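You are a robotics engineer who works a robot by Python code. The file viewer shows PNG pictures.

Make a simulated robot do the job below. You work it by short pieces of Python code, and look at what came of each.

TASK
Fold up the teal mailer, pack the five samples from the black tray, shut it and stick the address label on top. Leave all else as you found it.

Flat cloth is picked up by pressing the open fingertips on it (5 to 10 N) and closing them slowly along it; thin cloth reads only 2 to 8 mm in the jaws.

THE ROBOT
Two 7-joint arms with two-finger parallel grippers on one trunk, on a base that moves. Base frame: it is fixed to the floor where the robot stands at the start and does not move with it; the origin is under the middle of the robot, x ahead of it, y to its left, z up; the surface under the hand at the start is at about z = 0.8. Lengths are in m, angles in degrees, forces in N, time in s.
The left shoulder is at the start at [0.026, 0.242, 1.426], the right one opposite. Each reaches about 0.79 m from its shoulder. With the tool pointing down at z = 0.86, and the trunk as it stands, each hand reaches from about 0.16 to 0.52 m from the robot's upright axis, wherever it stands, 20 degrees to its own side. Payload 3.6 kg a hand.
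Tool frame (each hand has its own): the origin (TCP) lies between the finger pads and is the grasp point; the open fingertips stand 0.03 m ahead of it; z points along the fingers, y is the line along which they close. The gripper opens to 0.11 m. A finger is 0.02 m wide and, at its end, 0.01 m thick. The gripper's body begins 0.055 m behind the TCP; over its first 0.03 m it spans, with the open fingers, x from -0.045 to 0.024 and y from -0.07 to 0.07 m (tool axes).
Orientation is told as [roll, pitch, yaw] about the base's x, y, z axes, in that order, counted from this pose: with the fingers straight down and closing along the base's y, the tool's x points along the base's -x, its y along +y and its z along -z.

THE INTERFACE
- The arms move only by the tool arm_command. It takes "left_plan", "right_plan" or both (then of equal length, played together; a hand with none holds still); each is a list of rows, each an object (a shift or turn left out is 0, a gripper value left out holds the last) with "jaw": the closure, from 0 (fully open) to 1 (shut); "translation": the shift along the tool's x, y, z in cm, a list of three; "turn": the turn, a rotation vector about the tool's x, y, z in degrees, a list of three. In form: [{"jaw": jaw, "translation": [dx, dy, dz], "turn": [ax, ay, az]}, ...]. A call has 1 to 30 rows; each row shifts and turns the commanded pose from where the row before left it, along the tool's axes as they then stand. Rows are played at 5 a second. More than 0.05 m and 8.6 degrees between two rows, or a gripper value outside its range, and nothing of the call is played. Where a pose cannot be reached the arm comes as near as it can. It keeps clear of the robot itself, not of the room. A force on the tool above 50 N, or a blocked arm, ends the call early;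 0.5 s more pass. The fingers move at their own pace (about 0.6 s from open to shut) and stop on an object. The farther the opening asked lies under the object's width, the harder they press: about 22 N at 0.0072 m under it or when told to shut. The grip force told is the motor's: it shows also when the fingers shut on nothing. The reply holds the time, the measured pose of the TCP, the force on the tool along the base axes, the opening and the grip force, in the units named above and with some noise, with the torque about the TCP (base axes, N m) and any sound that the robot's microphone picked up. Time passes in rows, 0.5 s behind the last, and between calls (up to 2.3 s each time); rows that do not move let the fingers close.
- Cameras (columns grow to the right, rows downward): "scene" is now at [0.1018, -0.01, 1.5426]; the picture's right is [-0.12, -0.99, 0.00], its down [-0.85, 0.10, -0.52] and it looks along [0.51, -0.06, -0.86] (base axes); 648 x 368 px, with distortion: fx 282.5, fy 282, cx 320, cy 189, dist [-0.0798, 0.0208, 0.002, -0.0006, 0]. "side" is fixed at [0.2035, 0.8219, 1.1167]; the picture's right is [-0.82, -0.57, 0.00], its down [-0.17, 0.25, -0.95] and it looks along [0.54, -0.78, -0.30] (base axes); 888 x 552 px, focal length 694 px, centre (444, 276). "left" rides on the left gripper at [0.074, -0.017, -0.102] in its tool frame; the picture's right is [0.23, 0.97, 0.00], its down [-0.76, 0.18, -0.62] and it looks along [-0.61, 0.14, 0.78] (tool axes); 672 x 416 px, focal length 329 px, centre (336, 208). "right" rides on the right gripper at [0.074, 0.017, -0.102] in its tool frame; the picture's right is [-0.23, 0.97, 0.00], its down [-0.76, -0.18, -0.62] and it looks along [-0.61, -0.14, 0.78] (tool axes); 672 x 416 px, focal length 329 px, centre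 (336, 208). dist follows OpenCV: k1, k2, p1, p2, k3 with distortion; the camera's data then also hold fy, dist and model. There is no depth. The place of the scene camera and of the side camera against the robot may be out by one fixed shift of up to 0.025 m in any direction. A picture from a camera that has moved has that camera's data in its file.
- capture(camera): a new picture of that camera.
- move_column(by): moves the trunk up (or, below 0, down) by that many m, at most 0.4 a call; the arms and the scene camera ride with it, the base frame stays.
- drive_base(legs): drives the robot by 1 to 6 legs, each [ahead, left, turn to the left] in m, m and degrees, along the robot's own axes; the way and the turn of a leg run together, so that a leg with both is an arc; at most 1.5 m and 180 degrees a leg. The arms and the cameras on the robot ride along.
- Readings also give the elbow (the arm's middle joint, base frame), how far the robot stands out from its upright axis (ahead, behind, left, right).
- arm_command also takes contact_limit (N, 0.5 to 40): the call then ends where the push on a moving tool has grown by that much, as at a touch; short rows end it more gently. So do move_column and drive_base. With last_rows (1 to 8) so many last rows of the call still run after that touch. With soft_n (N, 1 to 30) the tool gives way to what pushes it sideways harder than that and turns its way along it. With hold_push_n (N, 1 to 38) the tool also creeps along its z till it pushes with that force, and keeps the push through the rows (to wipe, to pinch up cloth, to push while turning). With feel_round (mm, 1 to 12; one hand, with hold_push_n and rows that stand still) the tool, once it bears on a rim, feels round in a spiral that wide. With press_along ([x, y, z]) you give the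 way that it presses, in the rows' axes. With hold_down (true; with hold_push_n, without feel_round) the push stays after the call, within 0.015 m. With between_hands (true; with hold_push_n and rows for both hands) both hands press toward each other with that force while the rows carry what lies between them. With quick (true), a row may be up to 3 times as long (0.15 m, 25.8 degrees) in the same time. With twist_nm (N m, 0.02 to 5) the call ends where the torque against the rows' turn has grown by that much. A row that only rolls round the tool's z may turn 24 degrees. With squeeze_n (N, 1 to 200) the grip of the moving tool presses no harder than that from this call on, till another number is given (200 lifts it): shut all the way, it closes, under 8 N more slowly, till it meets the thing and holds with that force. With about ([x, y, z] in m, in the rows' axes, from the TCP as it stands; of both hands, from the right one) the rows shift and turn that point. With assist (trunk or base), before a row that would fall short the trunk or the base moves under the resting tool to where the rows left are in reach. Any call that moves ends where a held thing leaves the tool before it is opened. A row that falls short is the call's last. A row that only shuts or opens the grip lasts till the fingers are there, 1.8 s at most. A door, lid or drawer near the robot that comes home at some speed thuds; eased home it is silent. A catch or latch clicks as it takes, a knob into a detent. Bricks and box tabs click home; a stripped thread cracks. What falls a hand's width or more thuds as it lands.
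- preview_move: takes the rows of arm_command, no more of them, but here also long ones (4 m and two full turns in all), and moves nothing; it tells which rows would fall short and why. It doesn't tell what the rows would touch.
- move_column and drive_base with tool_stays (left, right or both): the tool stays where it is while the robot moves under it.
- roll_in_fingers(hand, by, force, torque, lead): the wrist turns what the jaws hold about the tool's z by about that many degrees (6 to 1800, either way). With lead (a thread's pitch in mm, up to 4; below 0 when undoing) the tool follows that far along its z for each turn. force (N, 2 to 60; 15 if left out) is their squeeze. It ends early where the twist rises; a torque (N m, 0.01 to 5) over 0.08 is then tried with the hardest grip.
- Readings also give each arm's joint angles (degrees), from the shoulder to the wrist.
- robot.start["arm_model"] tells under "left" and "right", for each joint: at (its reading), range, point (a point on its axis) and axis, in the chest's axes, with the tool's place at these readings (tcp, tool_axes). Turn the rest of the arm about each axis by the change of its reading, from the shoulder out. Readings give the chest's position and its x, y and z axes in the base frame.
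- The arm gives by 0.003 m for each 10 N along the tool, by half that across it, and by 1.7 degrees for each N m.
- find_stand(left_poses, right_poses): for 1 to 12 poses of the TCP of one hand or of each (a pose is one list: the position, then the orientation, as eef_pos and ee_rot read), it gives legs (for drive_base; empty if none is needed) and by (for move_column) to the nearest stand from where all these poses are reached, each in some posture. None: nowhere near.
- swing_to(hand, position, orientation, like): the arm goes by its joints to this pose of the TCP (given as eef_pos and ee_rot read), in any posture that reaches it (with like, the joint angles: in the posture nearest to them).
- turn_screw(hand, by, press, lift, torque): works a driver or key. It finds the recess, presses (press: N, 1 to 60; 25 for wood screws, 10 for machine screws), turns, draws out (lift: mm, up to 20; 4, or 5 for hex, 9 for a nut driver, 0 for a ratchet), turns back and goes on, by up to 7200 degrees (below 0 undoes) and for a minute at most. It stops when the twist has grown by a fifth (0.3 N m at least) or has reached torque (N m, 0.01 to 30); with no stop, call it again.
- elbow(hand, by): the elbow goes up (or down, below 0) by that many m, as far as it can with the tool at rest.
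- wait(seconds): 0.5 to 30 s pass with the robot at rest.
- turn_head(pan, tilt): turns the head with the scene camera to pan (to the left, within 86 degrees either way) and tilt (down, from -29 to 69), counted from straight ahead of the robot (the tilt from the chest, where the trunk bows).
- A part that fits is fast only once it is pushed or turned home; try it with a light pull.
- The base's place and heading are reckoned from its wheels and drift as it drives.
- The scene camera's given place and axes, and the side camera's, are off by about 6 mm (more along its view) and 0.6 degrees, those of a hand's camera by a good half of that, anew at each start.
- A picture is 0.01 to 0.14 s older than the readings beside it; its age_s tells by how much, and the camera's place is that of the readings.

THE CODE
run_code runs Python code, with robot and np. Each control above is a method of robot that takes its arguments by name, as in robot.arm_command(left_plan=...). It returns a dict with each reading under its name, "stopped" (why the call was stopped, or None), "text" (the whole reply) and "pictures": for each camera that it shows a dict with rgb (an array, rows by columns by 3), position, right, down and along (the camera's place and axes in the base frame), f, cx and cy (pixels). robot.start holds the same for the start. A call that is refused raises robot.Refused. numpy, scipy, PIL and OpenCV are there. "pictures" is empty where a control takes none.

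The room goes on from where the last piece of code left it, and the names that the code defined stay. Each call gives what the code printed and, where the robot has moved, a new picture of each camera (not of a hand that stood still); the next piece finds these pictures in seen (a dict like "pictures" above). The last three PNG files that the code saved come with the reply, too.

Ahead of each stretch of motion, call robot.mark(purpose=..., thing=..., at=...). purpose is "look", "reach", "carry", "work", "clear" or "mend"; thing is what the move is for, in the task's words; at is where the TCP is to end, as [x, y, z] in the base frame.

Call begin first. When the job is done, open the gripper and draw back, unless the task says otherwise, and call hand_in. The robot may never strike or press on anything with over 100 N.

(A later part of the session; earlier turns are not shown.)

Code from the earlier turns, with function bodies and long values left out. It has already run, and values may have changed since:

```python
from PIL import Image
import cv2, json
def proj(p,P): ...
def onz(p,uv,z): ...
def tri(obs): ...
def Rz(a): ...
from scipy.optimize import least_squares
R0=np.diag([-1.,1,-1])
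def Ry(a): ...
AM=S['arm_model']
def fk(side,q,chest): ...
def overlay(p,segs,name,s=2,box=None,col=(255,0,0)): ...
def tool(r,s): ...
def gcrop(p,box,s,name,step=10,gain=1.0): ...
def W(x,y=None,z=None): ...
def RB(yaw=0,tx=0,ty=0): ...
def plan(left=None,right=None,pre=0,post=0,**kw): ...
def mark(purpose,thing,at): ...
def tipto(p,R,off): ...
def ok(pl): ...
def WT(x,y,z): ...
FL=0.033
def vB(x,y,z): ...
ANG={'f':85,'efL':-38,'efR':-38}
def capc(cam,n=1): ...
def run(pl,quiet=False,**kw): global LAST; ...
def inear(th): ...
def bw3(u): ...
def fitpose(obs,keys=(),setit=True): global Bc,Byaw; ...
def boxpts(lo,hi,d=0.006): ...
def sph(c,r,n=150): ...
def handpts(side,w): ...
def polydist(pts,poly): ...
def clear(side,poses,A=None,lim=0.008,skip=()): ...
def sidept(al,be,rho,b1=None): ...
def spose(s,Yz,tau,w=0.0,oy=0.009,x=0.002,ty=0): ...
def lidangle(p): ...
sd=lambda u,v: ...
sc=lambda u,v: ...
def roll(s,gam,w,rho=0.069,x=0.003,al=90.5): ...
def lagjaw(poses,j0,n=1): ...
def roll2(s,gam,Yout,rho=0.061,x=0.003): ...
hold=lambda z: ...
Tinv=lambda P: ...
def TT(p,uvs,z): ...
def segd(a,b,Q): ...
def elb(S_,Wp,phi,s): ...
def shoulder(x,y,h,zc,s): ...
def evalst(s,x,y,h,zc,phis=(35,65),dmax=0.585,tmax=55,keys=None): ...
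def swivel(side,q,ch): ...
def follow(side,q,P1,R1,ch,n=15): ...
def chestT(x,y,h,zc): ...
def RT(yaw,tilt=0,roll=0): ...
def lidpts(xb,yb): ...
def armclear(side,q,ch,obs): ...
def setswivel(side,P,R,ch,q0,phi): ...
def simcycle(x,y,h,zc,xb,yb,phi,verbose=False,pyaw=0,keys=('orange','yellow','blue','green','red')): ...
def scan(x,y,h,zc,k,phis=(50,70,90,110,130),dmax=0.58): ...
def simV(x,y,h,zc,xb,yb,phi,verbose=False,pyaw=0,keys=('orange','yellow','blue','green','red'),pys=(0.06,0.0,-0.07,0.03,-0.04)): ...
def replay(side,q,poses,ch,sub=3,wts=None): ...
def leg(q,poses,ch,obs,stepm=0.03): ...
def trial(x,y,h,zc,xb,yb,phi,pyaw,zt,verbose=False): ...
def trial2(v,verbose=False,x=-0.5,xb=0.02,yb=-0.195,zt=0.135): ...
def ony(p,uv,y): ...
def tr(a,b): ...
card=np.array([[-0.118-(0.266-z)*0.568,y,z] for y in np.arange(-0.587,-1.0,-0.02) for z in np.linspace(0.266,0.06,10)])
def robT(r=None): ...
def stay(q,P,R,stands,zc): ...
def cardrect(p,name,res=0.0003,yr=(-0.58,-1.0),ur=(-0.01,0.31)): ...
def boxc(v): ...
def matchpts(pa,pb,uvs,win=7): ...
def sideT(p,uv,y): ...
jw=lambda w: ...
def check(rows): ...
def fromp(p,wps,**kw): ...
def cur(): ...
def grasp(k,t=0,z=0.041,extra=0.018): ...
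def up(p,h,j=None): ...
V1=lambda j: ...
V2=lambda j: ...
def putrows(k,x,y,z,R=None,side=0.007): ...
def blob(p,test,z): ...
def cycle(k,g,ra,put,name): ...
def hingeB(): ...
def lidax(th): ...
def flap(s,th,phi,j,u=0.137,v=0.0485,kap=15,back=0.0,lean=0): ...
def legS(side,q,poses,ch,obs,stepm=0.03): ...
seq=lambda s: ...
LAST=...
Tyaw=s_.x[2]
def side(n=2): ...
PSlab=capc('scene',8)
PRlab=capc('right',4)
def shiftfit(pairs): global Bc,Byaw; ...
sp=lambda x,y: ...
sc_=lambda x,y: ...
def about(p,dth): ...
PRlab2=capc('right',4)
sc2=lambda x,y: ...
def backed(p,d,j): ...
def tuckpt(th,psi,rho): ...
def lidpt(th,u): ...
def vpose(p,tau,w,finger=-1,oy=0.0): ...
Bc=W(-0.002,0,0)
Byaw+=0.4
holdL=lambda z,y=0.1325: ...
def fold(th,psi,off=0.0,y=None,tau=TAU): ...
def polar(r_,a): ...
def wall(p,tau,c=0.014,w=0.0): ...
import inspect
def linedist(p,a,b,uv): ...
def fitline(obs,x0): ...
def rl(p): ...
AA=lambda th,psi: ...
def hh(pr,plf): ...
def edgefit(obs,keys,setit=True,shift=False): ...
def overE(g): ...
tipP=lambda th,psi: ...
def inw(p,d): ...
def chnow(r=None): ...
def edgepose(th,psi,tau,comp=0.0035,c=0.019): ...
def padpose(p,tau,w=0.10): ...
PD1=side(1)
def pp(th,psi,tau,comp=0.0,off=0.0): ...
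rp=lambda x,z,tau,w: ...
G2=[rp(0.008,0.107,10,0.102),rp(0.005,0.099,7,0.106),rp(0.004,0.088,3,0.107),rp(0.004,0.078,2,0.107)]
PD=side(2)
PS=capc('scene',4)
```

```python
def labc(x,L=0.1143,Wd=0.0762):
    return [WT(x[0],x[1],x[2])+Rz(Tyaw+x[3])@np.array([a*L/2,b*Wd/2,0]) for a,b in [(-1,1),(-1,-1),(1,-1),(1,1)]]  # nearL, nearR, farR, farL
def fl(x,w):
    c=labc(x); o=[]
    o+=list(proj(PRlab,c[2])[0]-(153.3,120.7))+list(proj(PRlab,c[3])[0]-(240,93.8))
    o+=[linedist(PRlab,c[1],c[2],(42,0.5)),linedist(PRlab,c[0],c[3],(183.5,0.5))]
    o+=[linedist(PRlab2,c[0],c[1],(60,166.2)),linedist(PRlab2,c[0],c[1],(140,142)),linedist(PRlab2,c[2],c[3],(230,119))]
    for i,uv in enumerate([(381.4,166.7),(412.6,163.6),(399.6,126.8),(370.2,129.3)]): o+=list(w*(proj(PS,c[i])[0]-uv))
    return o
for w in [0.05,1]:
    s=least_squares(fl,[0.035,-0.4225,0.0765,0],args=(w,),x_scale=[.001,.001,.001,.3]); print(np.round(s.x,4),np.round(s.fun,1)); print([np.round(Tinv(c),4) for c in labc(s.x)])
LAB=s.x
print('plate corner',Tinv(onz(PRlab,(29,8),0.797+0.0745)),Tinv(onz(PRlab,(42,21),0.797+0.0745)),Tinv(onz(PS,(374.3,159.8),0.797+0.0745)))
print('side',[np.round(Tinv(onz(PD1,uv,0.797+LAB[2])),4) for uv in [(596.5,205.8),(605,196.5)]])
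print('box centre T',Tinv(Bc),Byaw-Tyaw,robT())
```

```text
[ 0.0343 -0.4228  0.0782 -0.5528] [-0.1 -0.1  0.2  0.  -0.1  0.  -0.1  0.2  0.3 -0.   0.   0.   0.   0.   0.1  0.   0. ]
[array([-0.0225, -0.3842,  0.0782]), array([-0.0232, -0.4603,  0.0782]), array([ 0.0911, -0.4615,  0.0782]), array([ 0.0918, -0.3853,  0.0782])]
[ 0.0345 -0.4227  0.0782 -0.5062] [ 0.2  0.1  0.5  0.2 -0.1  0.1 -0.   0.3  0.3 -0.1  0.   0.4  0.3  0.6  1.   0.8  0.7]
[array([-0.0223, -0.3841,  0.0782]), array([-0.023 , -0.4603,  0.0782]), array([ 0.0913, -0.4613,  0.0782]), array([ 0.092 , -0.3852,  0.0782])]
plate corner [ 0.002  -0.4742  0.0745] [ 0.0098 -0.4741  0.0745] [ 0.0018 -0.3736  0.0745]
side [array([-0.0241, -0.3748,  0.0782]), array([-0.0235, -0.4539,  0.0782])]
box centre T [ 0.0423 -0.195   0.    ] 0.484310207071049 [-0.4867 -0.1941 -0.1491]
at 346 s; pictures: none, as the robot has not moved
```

```python
ch=chnow(); qR=np.array(LAST['right_joint angles'],float); qL=np.array(LAST['left_joint angles'],float)
def RH(yaw,tau): return Rz(Tyaw+yaw)@Ry(-tau)@Rz(90)@R0
lyaw=LAB[3]; near=WT(LAB[0],LAB[1],LAB[2])+Rz(Tyaw+lyaw)@np.array([-0.05715,0,0]); GD=0.016
def labgrip(yaw,back=0.0,dz=0.0,tau=90,w=0.024):
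    R=RH(yaw,tau); p=near+Rz(Tyaw+lyaw)@np.array([GD-back,0,0])+[0,0,dz]; return (tipto(p,R,[0,0,FL]),R,jw(w))
def tip(p,R,w): return (tipto(p,R,[0,0,FL]),R,jw(w))
for yaw in [-20,0,20,35]:
    path=[tip(W(-0.055,0.03,0.125),RB(90,0,-5),0.1),tip(WT(-0.06,-0.29,0.14),RH(yaw/2,45),0.05),labgrip(yaw,0.05,0.012,80),labgrip(yaw,0.03),labgrip(yaw),labgrip(yaw,0.02,0.04),tip(W(-0.033,-0.019,0.125),RH(yaw,86),0),tip(W(-0.033,-0.019,0.099),RH(yaw,82),0),tip(W(-0.075,-0.019,0.102),RH(yaw,82),0)]
    q=qR.copy(); print('yaw',yaw)
    for w in path:
        q,c,em,mg,rate=legS('right',q,[w],ch,[card]); pts=fk('right',q,ch)[2]; print('  ',np.round(Tinv(w[0]),3),np.round(c,3),round(em,4),mg,np.round(q).astype(int),np.round(Tinv(pts[3]),3),np.round(Tinv(pts[5]),3))
print(AM['right']['_lim'])
for yaw,tx,ty in [(-90,-22,0),(-90,-30,0),(-180,0,-20),(-180,0,-30),(0,0,-20),(-90,-22,-15)]:
    q=qL.copy(); R=RB(yaw,tx,ty); print('left',yaw,tx,ty)
    for w in [tip(W(0,0.10,0.14),RB((yaw-90)/2,(tx-22)/2,ty/2),0),tip(W(0.055,-0.019,0.12),R,0),tip(W(0.055,-0.019,0.083),R,0),tip(W(-0.04,-0.019,0.083),R,0)]:
        q,c,em,mg,rate=legS('left',q,[w],ch,[card]); pts=fk('left',q,ch)[2]; print('  ',round(em,4),mg,np.round(q).astype(int),np.round(Tinv(pts[3]),3))
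```

```text
yaw -20
   [-0.016 -0.166  0.158] [0.158] 0.0 (24, 2) [ 78   3 -96  73  99 -92  10] [-0.147 -0.424  0.411] [-0.032 -0.166  0.347]
   [-0.083 -0.286  0.163] [0.1] 0.0001 (24, 4) [  78   22 -117  120   58 -115   71] [-0.163 -0.525  0.408] [-0.215 -0.263  0.298]
   [-0.087 -0.411  0.096] [0.057] 0.0 (18, 3) [  58   28 -128  102   32 -142  101] [-0.226 -0.561  0.32 ] [-0.263 -0.347  0.129]
   [-0.068 -0.411  0.078] [0.057] 0.0 (18, 3) [  54   23 -128   87   27 -143  105] [-0.233 -0.535  0.297] [-0.246 -0.346  0.078]
   [-0.038 -0.411  0.078] [0.059] 0.0 (15, 3) [  57   20 -131   82   28 -137  103] [-0.217 -0.522  0.308] [-0.216 -0.346  0.078]
   [-0.058 -0.411  0.118] [0.053] 0.0 (17, 6) [  58   27 -127   96   29 -146  103] [-0.222 -0.553  0.32 ] [-0.236 -0.346  0.118]
   [-0.021 -0.203  0.127] [0.06] 0.0 (16, 2) [  57   -6 -120   69   39 -138   89] [-0.208 -0.374  0.308] [-0.2   -0.138  0.141]
   [-0.021 -0.203  0.104] [0.176] 0.0 (15, 2) [  57   -8 -123   66   40 -131   87] [-0.21  -0.368  0.307] [-0.198 -0.139  0.13 ]
   [-0.063 -0.203  0.107] [0.166] 0.0 (17, 2) [  52   -4 -118   74   41 -144   92] [-0.224 -0.384  0.287] [-0.24  -0.139  0.133]
yaw 0
   [-0.016 -0.166  0.158] [0.158] 0.0 (24, 2) [ 78   3 -96  73  99 -92  10] [-0.147 -0.424  0.411] [-0.032 -0.166  0.347]
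   [-0.083 -0.29   0.163] [0.085] 0.0001 (21, 4) [  75   28 -115  123   46 -105   55] [-0.179 -0.558  0.4  ] [-0.218 -0.29   0.298]
   [-0.089 -0.422  0.096] [0.052] 0.0001 (14, 3) [  59   40 -132  106   -7 -113   81] [-0.249 -0.616  0.342] [-0.276 -0.422  0.129]
   [-0.07  -0.422  0.078] [0.038] 0.0 (16, 3) [  53   35 -129   91  -12 -116   88] [-0.255 -0.592  0.312] [-0.26  -0.422  0.078]
   [-0.04  -0.422  0.078] [0.028] 0.0 (17, 3) [  56   33 -130   87  -12 -112   88] [-0.242 -0.583  0.319] [-0.23  -0.422  0.078]
   [-0.06  -0.422  0.118] [0.033] 0.0 (17, 3) [  59   38 -130  100  -11 -116   84] [-0.245 -0.609  0.339] [-0.25  -0.422  0.118]
   [-0.023 -0.214  0.127] [0.041] 0.0 (19, 3) [  56    9 -118   85    5 -115   69] [-0.207 -0.455  0.301] [-0.213 -0.214  0.141]
   [-0.023 -0.214  0.104] [0.103] 0.0 (28, 3) [  56    8 -119   82    6 -111   68] [-0.209 -0.45   0.299] [-0.211 -0.214  0.13 ]
   [-0.065 -0.215  0.107] [0.1] 0.0 (29, 3) [  52   10 -117   89    6 -119   69] [-0.224 -0.46   0.283] [-0.253 -0.215  0.133]
yaw 20
   [-0.016 -0.166  0.158] [0.158] 0.0 (24, 2) [ 78   3 -96  73  99 -92  10] [-0.147 -0.424  0.411] [-0.032 -0.166  0.347]
   [-0.083 -0.294  0.163] [0.076] 0.0001 (19, 4) [  73   35 -113  125   36  -93   39] [-0.197 -0.589  0.395] [-0.215 -0.317  0.298]
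   [-0.087 -0.433  0.096] [0.034] 0.0001 (18, 4) [  57   52 -127  103  -46  -79   72] [-0.29  -0.666  0.363] [-0.263 -0.497  0.129]
   [-0.068 -0.433  0.078] [0.02] 0.0 (22, 3) [  50   46 -122   88  -51  -88   84] [-0.288 -0.64   0.327] [-0.246 -0.498  0.078]
   [-0.038 -0.434  0.078] [0.006] 0.0 (25, 3) [  52   44 -122   84  -51  -84   86] [-0.276 -0.631  0.329] [-0.216 -0.499  0.078]
   [-0.058 -0.433  0.118] [0.015] 0.0 (24, 3) [  56   50 -123   97  -50  -84   79] [-0.285 -0.658  0.355] [-0.236 -0.499  0.118]
   [-0.021 -0.226  0.127] [0.035] 0.0 (25, 3) [  55   22 -113   92  -27  -84   55] [-0.222 -0.528  0.305] [-0.2   -0.29   0.141]
   [-0.021 -0.225  0.104] [0.064] 0.0002 (32, 3) [  54   21 -114   89  -25  -81   55] [-0.223 -0.522  0.302] [-0.198 -0.29   0.13 ]
   [-0.063 -0.226  0.107] [0.065] 0.0 (32, 3) [  51   23 -114   96  -25  -87   53] [-0.238 -0.533  0.291] [-0.24  -0.29   0.133]
yaw 35
   [-0.016 -0.166  0.158] [0.158] 0.0 (24, 2) [ 78   3 -96  73  99 -92  10] [-0.147 -0.424  0.411] [-0.032 -0.166  0.347]
   [-0.082 -0.297  0.163] [0.071] 0.0 (18, 4) [  71   39 -110  126   31  -83   26] [-0.213 -0.611  0.393] [-0.21  -0.337  0.298]
   [-0.083 -0.441  0.096] [-0.002] 0.0001 (18, 4) [  50   59 -114   97  -79  -57   80] [-0.322 -0.687  0.368] [-0.237 -0.548  0.129]
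   [-0.064 -0.441  0.078] [-0.023] 0.0 (35, 3) [  45   51 -110   81  -83  -71   95] [-0.312 -0.658  0.33 ] [-0.219 -0.55   0.078]
   [-0.034 -0.441  0.078] [-0.034] 0.0 (37, 3) [  47   48 -110   76  -84  -69   98] [-0.299 -0.647  0.328] [-0.189 -0.55   0.078]
   [-0.054 -0.441  0.118] [-0.028] 0.0 (36, 3) [  50   56 -110   90  -83  -65   91] [-0.313 -0.677  0.357] [-0.209 -0.55   0.118]
   [-0.018 -0.233  0.127] [-0.002] 0.0 (37, 3) [  50   31 -103   91  -54  -55   53] [-0.247 -0.57   0.303] [-0.173 -0.342  0.141]
   [-0.017 -0.233  0.104] [0.045] 0.0002 (42, 3) [  50   30 -104   88  -52  -53   52] [-0.246 -0.564  0.3  ] [-0.172 -0.341  0.13 ]
   [-0.059 -0.233  0.107] [0.049] 0.0 (42, 3) [  47   32 -105   96  -50  -58   47] [-0.263 -0.577  0.293] [-0.213 -0.341  0.133]
[[ -66.  170.]
 [ -23.  147.]
 [-147.  147.]
 [   2.  144.]
 [-164.  164.]
 [-164.  164.]
 [-172.  172.]]
left -90 -22 0
   0.0 (51, 2) [ 72  28 -84  74 111 -78 -26] [-0.176  0.173  0.4  ]
   0.0001 (17, 2) [ 74  -5 -80  25 114 -78 -42] [-0.155 -0.008  0.401]
   0.0083 (2, 4) [ 72 -15 -78   4 114 -75 -57] [-0.172 -0.06   0.397]
   0.056 (2, 4) [ 70 -18 -77   4 116 -86 -51] [-0.18  -0.072  0.389]
left -90 -30 0
   0.0 (50, 5) [ 70  30 -82  74 113 -75 -31] [-0.182  0.18   0.393]
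   0.0001 (22, 2) [ 71  -1 -77  30 117 -75 -47] [-0.156  0.019  0.388]
   0.0035 (6, 4) [ 70 -11 -74   8 118 -73 -63] [-0.167 -0.036  0.387]
   0.0588 (2, 4) [ 68 -14 -72   4 121 -84 -60] [-0.176 -0.054  0.381]
left -180 0 -20
   0.0 (51, 2) [ 74  28 -87  84  93 -80 -55] [-0.174  0.171  0.404]
   0.0 (20, 2) [ 75  -3 -93  52  81 -79 -94] [-0.153  0.006  0.401]
   0.0 (17, 2) [ 71  -6 -94  45  78 -74 -98] [-0.162 -0.009  0.383]
   0.0001 (21, 2) [  71    5 -100   78   74  -85  -71] [-0.158  0.048  0.378]
left -180 0 -30
   0.0 (52, 2) [ 73  30 -88  89  85 -76 -51] [-0.179  0.181  0.403]
   0.0 (23, 2) [ 75   1 -98  64  68 -77 -81] [-0.152  0.026  0.397]
   0.0 (21, 2) [  71   -1 -100   57   64  -71  -83] [-0.16   0.013  0.379]
   0.0 (24, 2) [  70    6 -103   84   61  -87  -60] [-0.162  0.053  0.37 ]
left 0 0 -20
   0.0 (51, 2) [ 77  28 -93  85  95 -76  35] [-0.169  0.171  0.419]
   0.0001 (20, 2) [ 77  -3 -96  53  83 -78  87] [-0.151  0.006  0.407]
   0.0 (17, 2) [ 73  -6 -97  45  80 -72  82] [-0.16  -0.01   0.388]
   0.0001 (21, 2) [  74    5 -103   78   75  -83  110] [-0.154  0.046  0.388]
left -90 -22 -15
   0.0 (55, 2) [ 71  32 -84  82 101 -70 -24] [-0.186  0.191  0.397]
   0.0 (31, 2) [ 71   9 -84  58  90 -63 -27] [-0.157  0.069  0.381]
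   0.0 (29, 2) [ 67   6 -84  52  89 -58 -32] [-0.164  0.054  0.364]
   0.0 (33, 2) [ 66  18 -91  84  74 -61  -4] [-0.177  0.119  0.357]
at 346 s; pictures: none, as the robot has not moved
```

```python
ANG['lid']=91.5+90-ANG['b']; ANG['tuck']=82
GY=-8; GT=88
PRE=labgrip(GY,0.036,0.0,GT)
RP=[tip(W(-0.054,0.028,0.112),RB(90,0,-4),0.107),tip(WT(-0.035,-0.23,0.145),RH(-3,24),0.08),tip(WT(-0.058,-0.34,0.135),RH(-6,58),0.04),labgrip(GY,0.050,0.014,80),PRE]
LP=[holdL(0.090,0.134),tip(W(-0.005,0.135,0.135),RB(-105,-20,-4),0.05)]
plR=plan(right=RP,step=0.04,ang=7.5,smooth=0.025); n=len(plR['right'])
plL=plan(left=LP,step=0.014,ang=4,smooth=0.01); print(n,len(plL['left']))
pl={'right':plR['right'],'left':plL['left']+[plL['left'][-1]]*(n-len(plL['left']))}
clear('right',pl['right'],lim=0.015)
print([hh(a,b) for a,b in zip(pl['right'],pl['left'])])
disp=np.array([WT(x,y,z) for x in np.linspace(0.002,0.12,13) for y in np.linspace(-0.48,-0.365,13) for z in np.linspace(0,0.077,9)]+[WT(x,y,0.078) for x in np.linspace(-0.023,0,4) for y in np.linspace(-0.461,-0.384,12)])
from scipy.spatial import cKDTree; dT=cKDTree(disp)
def hp(s,w): return np.vstack([v@w[1].T+w[0] for v in handpts(s,0.11*(1-w[2])).values()])
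print([(round(dT.query(hp('right',w))[0].min(),3),round(hp('right',w)[:,2].min()-0.797,3)) for w in pl['right']])
print(legS('right',qR,pl['right']+[labgrip(GY,0,0,GT)],ch,[card]))
ok(pl)
```

```text
14 7
0 [-52.  31.  93.] f-/lid 15
[np.float64(0.052), np.float64(0.075), np.float64(0.101), np.float64(0.128), np.float64(0.153), np.float64(0.179), np.float64(0.206), np.float64(0.233), np.float64(0.26), np.float64(0.288), np.float64(0.31), np.float64(0.331), np.float64(0.333), np.float64(0.332)]
[(np.float64(0.175), np.float64(0.091)), (np.float64(0.181), np.float64(0.111)), (np.float64(0.165), np.float64(0.116)), (np.float64(0.152), np.float64(0.123)), (np.float64(0.135), np.float64(0.12)), (np.float64(0.119), np.float64(0.116)), (np.float64(0.102), np.float64(0.112)), (np.float64(0.084), np.float64(0.11)), (np.float64(0.069), np.float64(0.108)), (np.float64(0.051), np.float64(0.096)), (np.float64(0.04), np.float64(0.074)), (np.float64(0.034), np.float64(0.047)), (np.float64(0.026), np.float64(0.028)), (np.float64(0.022), np.float64(0.019))]
(array([  57.5344,   28.7002, -130.672 ,   88.1681,    3.8942, -120.3608,   91.3455]), array([0.0368]), np.float64(0.00013548312979909375), (16, 3), np.float64(7.60823357679709))
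14 rows: every row is in reach
at 346 s; pictures: scene, side
```

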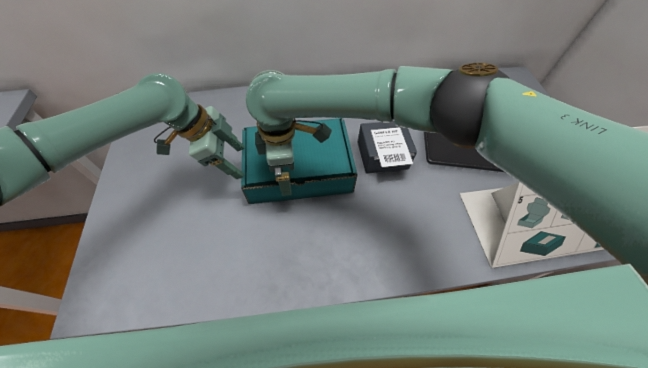

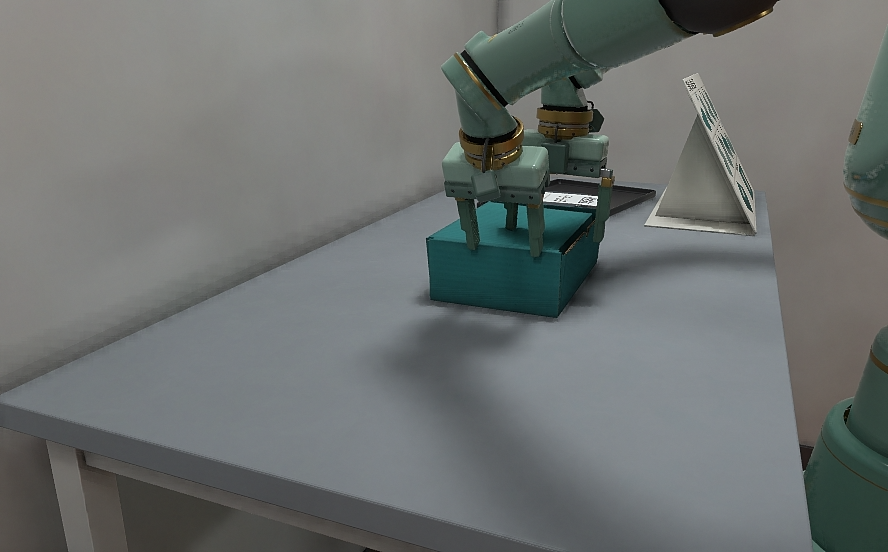

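```python
GY=-12
RP=[tip(W(-0.054,0.028,0.112),RB(90,0,-4),0.107),tip(WT(-0.035,-0.23,0.145),RH(-4,24),0.08),tip(WT(-0.058,-0.34,0.135),RH(-9,58),0.04),labgrip(GY,0.046,0.010,84)]
plR=plan(right=RP,step=0.04,ang=7.5,smooth=0.025); n=len(plR['right'])
pl={'right':plR['right'],'left':plL['left']+[plL['left'][-1]]*(n-len(plL['left']))}
print(legS('right',qR,pl['right']+[labgrip(GY,0,0,GT)],ch,[card]))
if ok(pl):
    mark('reach','address label',labgrip(GY,0,0,GT)[0]); run(pl)
    PD=side(2); PR=capc('right',2); c=labc(LAB)
    overlay(PR,[(c[i],c[(i+1)%4]) for i in range(4)],'r.png',s=2)
    gcrop(PD,(400,60,888,340),3,'d.png',20,1.5)
    print(Tinv(LAST['right_elbow']))
```

```text
(array([  57.9081,   26.1289, -131.0528,   87.2928,   11.9942, -125.5845,   94.698 ]), array([0.0441]), np.float64(0.00014314615794183097), (15, 3), np.float64(7.224944089011316))
14 rows: every row is in reach
t 349.2 stopped: None chest [0.1229, -0.1141, 1.3007]
 left  B=[ -8.  145.4 164.6] rpy=[   9.7  -18.2 -107.1] F=[ 0.4 -0.3 -0.3] M=[ 0.01 -0.    0.  ] w=0.0498 g=0.1 err=[-0.8 -0.8 -1.3] q=[ 70  35 -82  82 104 -75 -40]
 right B=[-130.4 -219.2   90.3] rpy=[-83.8   0.   77.7] F=[-0.4 -0.5  0.1] M=[-0.03  0.03  0.01] w=0.0242 g=0.1 err=[-1.5 -0.1 -1.3] q=[  54   32 -127  100   10 -131   91]
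  > left joints allow a turn about the tool's z of: [130.0, -240.0]
  > right joints allow a turn about the tool's z of: [140.0, -290.0]
[-0.2448 -0.5821  0.3125]
at 349 s; pictures: scene, right, left, side, r.png, d.png
```

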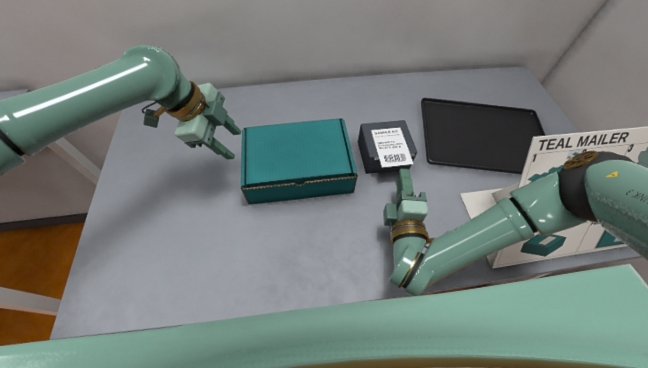

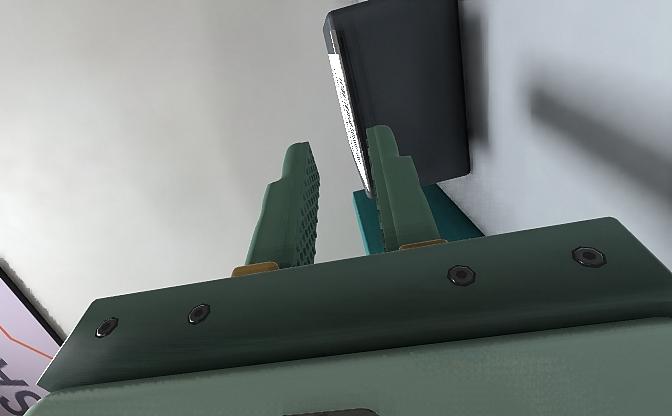

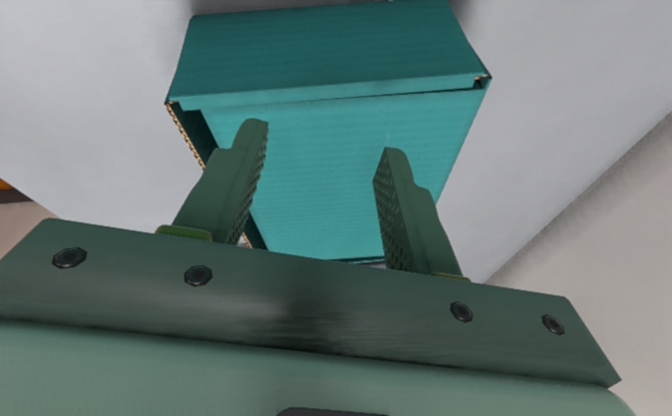

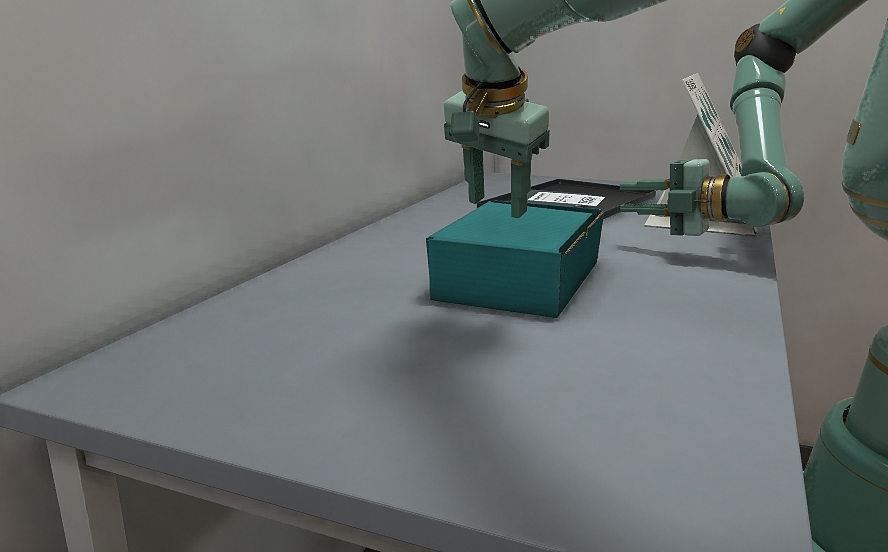

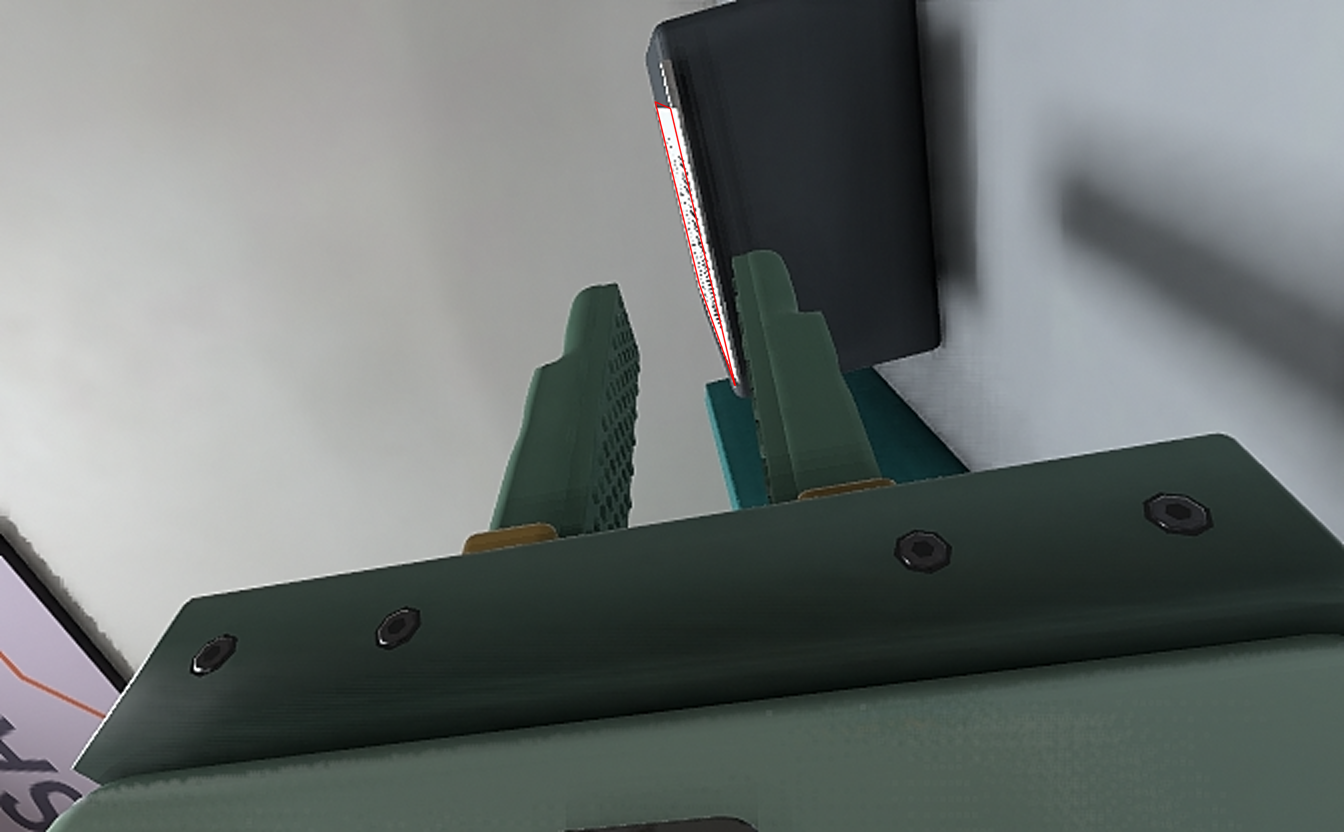

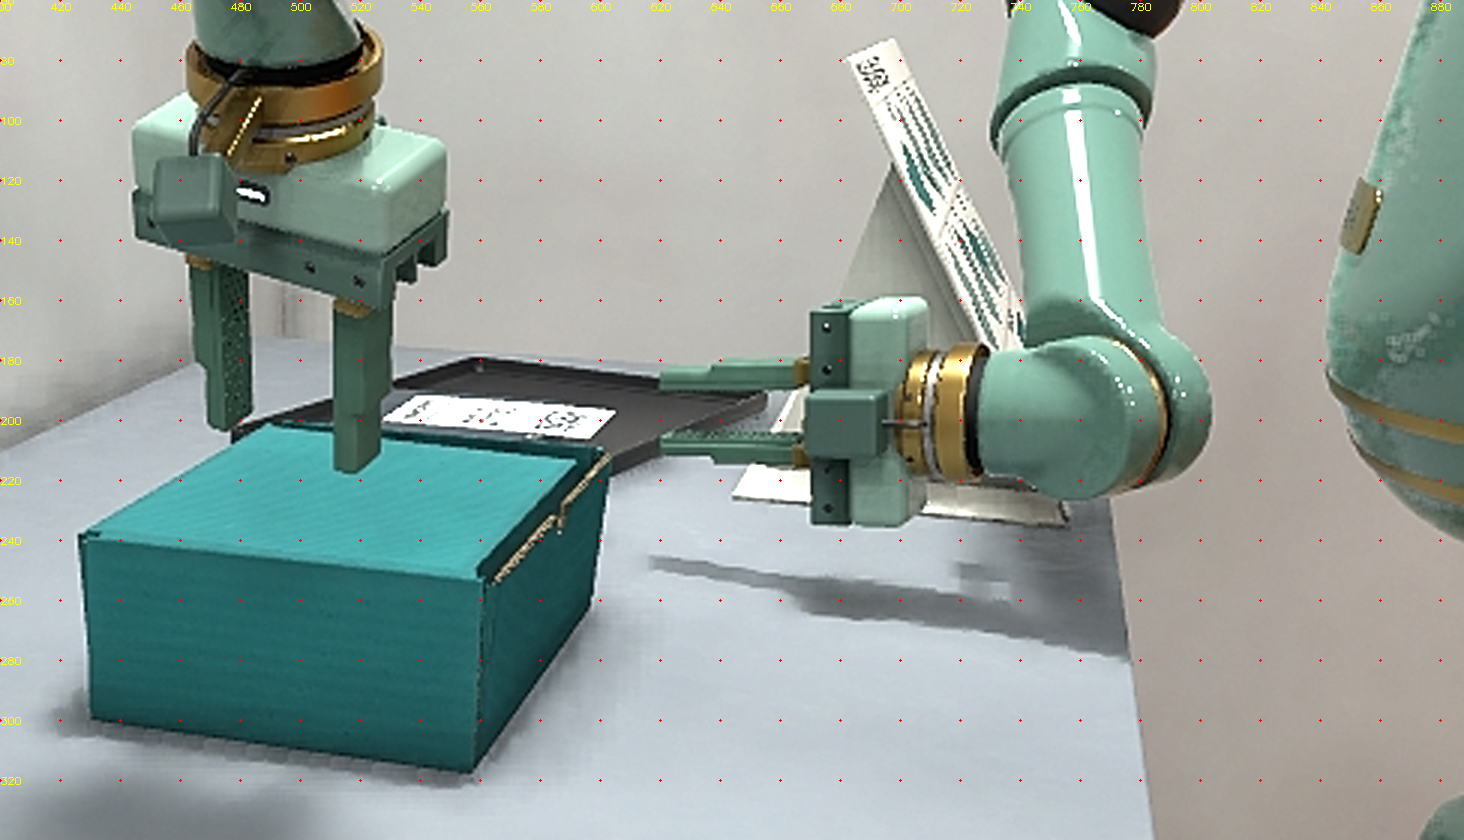

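```python
PScl=capc('scene',3); PLcl=capc('left',2); PDcl=side(3)
gcrop(PR,(310,20,390,210),6,'r.png',10,1.0)
print(np.round(proj(PR,np.array(labc(LAB))),1))
G=labgrip(GY,0,0.0,GT)
mark('reach','address label',G[0])
run(plan(right=[labgrip(GY,0.026,0.002,87.5),labgrip(GY,0.008,0.0005,GT),labgrip(GY,-0.001,0.0005,GT)],step=0.014,smooth=0.008))
PR=capc('right',2); c=labc(LAB); overlay(PR,[(c[i],c[(i+1)%4]) for i in range(4)],'r2.png',s=4,box=(220,0,460,270))
P,R=tool(LAST,'right'); print('tip T',Tinv(P+R@np.array([0,0,FL])))
```

```text
[[367.1 192.2]
 [334.7  53.7]
 [327.1  50.5]
 [349.1 141.5]]
t 351.2 stopped: None chest [0.1229, -0.1141, 1.3012]
 left  B=[ -8.  145.3 164.6] rpy=[   9.7  -18.2 -107.1] F=[-0.5 -0.5  0.1] M=[-0.01  0.02  0.  ] w=0.0498 g=0.1 err=[-0.8 -0.9 -1.3] q=[ 70  35 -82  82 104 -75 -40]
 right B=[ -83.9 -219.7   80.5] rpy=[-87.9  -0.2  77.1] F=[-0.1  0.  -0.9] M=[-0.04  0.03 -0.01] w=0.0242 g=0.1 err=[-1.8  0.2  0.7] q=[  56   27 -128   88    9 -125   93]
  > right joints allow a turn about the tool's z of: [130.0, -280.0]
tip T [-0.0075 -0.4225  0.0793]
at 351 s; pictures: scene, right, side, r.png, r2.png
```

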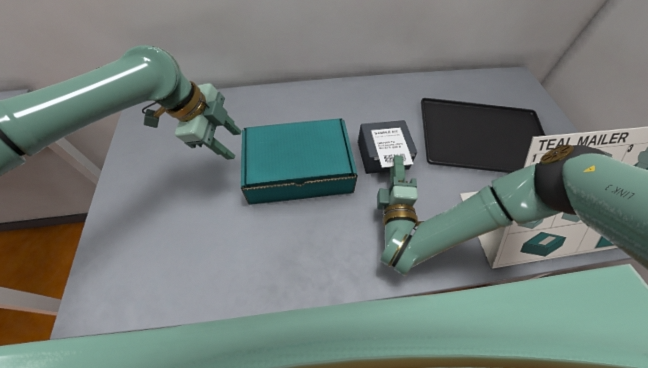

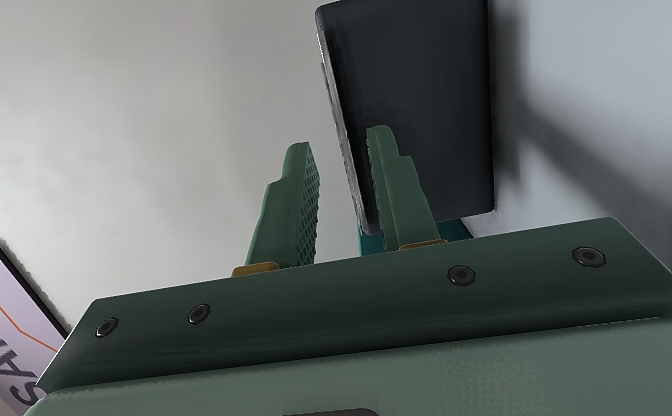

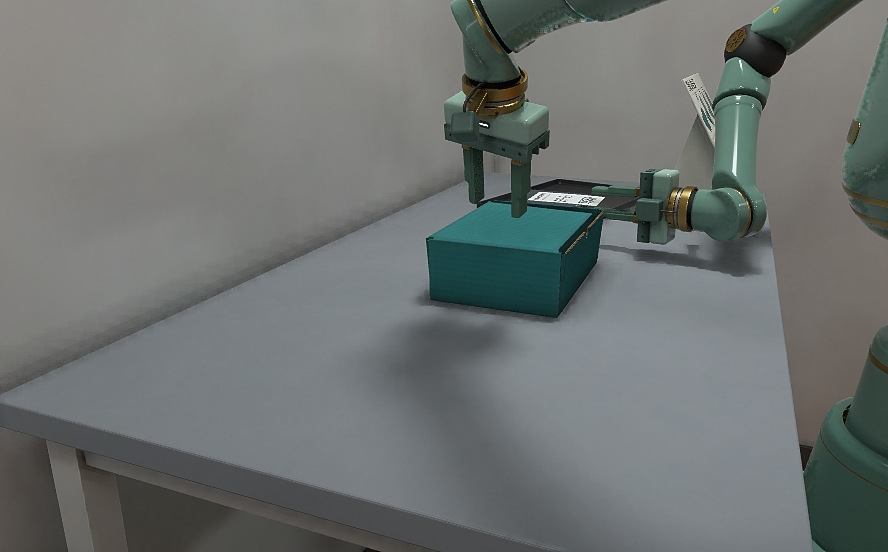

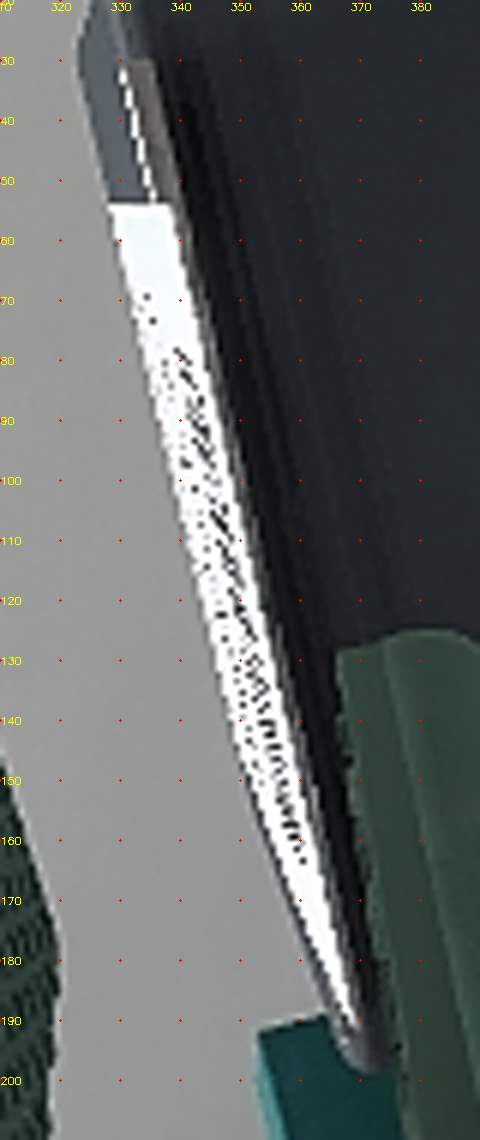

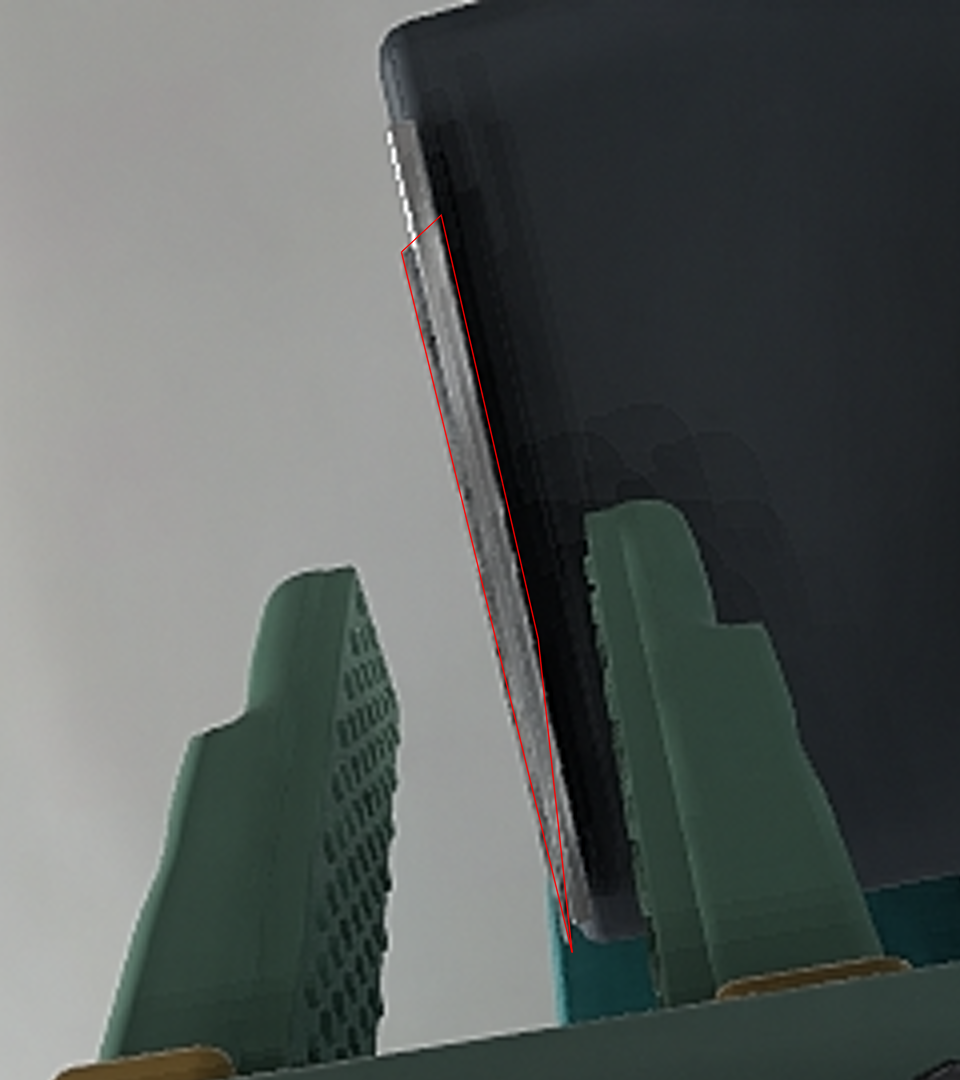

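```python
g=labgrip(GY,-0.001,-0.001,GT,0.0)
mark('reach','address label',g[0])
run({'right':[(g[0],g[1],jw(0.012)),g,g]})
mark('carry','address label',W(-0.066,-0.012,0.104))
run(plan(right=[labgrip(GY,0.001,0.005,GT,0),labgrip(GY,0.006,0.016,GT,0)],step=0.006,smooth=0.002))
PD=side(2); gcrop(PD,(500,150,700,260),7,'d.png',10,1.3)
```

```text
t 352.5 stopped: None chest [0.1229, -0.1141, 1.3012]
 left  B=[ -8.  145.4 164.5] rpy=[   9.7  -18.2 -107.1] F=[-0.4  1.1 -0.7] M=[-0.   -0.01 -0.05] w=0.0498 g=0.0 err=[-0.8 -0.8 -1.4] q=[ 70  35 -82  82 104 -75 -40]
 right B=[ -84.  -220.6   80.2] rpy=[-88.2  -0.1  77.2] F=[ 1.2 -0.3  2.3] M=[-0.12 -0.15  0.1 ] w=0.0005 g=8.2 err=[-1.9 -0.7  1.9] q=[  56   27 -128   87    9 -125   93]
  > right joints allow a turn about the tool's z of: [130.0, -280.0]
t 353.8 stopped: None chest [0.1228, -0.1141, 1.3012]
 left  B=[ -8.  145.3 164.6] rpy=[   9.7  -18.2 -107.1] F=[ 0.   0.5 -0.2] M=[-0.04 -0.01  0.  ] w=0.0498 g=0.0 err=[-0.8 -0.9 -1.3] q=[ 70  35 -82  82 104 -75 -40]
 right B=[ -92.7 -219.8   95.2] rpy=[-87.9  -0.2  77. ] F=[0.3 0.6 0.4] M=[ 0.03 -0.02  0.01] w=0.0004 g=7.6 err=[-3.7 -0.1 -0.1] q=[  56   30 -127   93    9 -127   91]
  > right joints allow a turn about the tool's z of: [130.0, -280.0]
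at 354 s; pictures: scene, right, side, d.png
```

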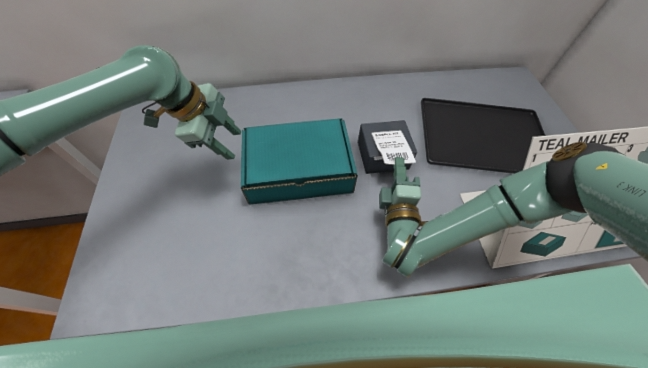

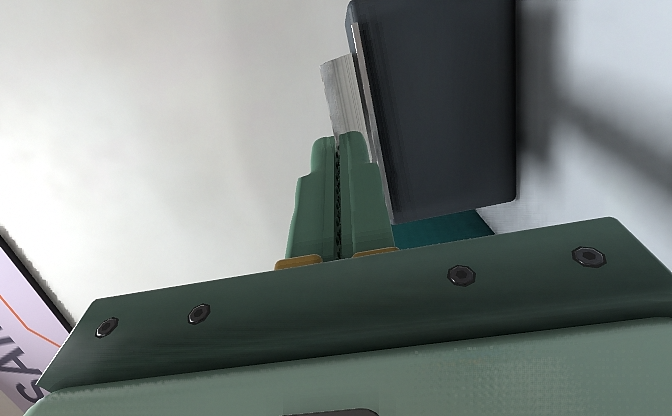

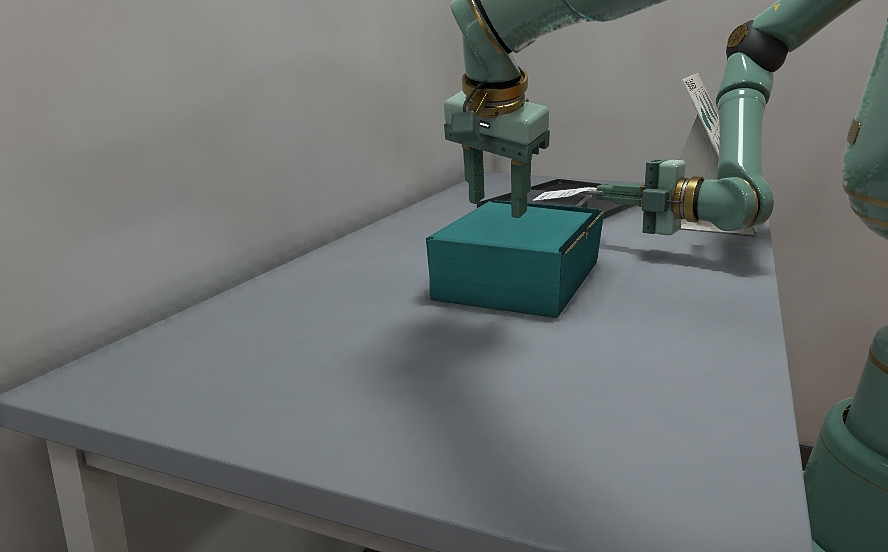

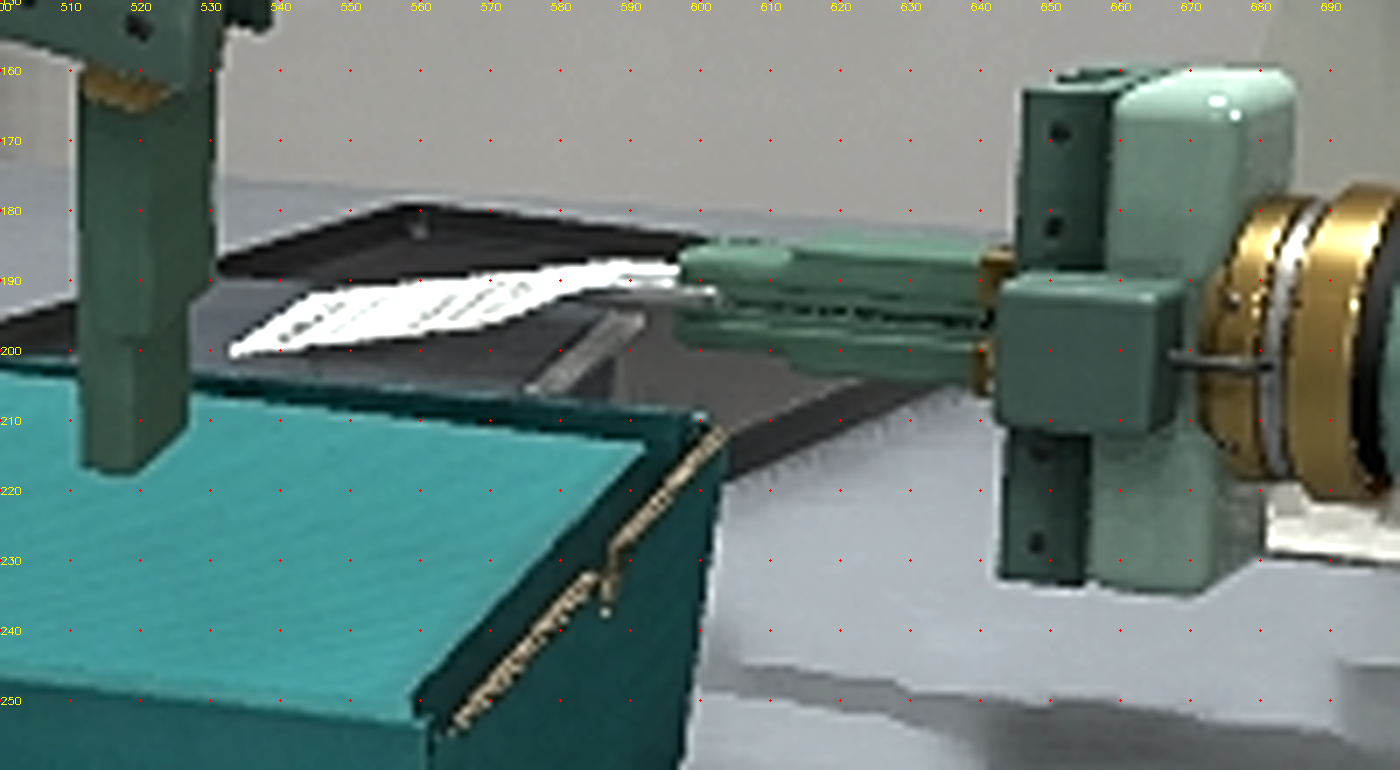

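```python
up=labgrip(GY,0.012,0.062,GT,0); up=(up[0]+vB(0,0.012,0),up[1],up[2])
print(legS('right',np.array(LAST['right_joint angles'],float),[up],chnow(),[card]))
run(plan(right=[labgrip(GY,0.011,0.04,GT,0),up],step=0.016,smooth=0.01))
PD=side(2); gcrop(PD,(500,120,700,240),7,'d.png',10,1.3)
PS=capc('scene',2); gcrop(PS,(340,105,440,190),10,'s.png',5,1.0)
```

```text
(array([  60.1332,   32.906 , -124.5193,  103.9169,   11.482 , -132.0995,   86.4199]), array([0.0434]), np.float64(3.770654055926813e-06), (21, 3), np.float64(5.868957767804233))
t 355.1 stopped: None chest [0.1228, -0.1141, 1.3009]
 left  B=[ -8.  145.3 164.6] rpy=[   9.7  -18.2 -107.1] F=[ 0.3  0.5 -0.1] M=[ 0.03  0.01 -0.02] w=0.0498 g=0.0 err=[-0.8 -0.9 -1.3] q=[ 70  35 -82  82 104 -75 -40]
 right B=[ -99.  -208.   141.1] rpy=[-87.9  -0.2  77. ] F=[-0.   0.7  0.1] M=[0.   0.02 0.02] w=0.0004 g=8.0 err=[-3.9 -0.4 -0.2] q=[  60   33 -124  104   12 -133   87]
  > right joints allow a turn about the tool's z of: [150.0, -290.0]
at 355 s; pictures: scene, right, side, d.png, s.png
```

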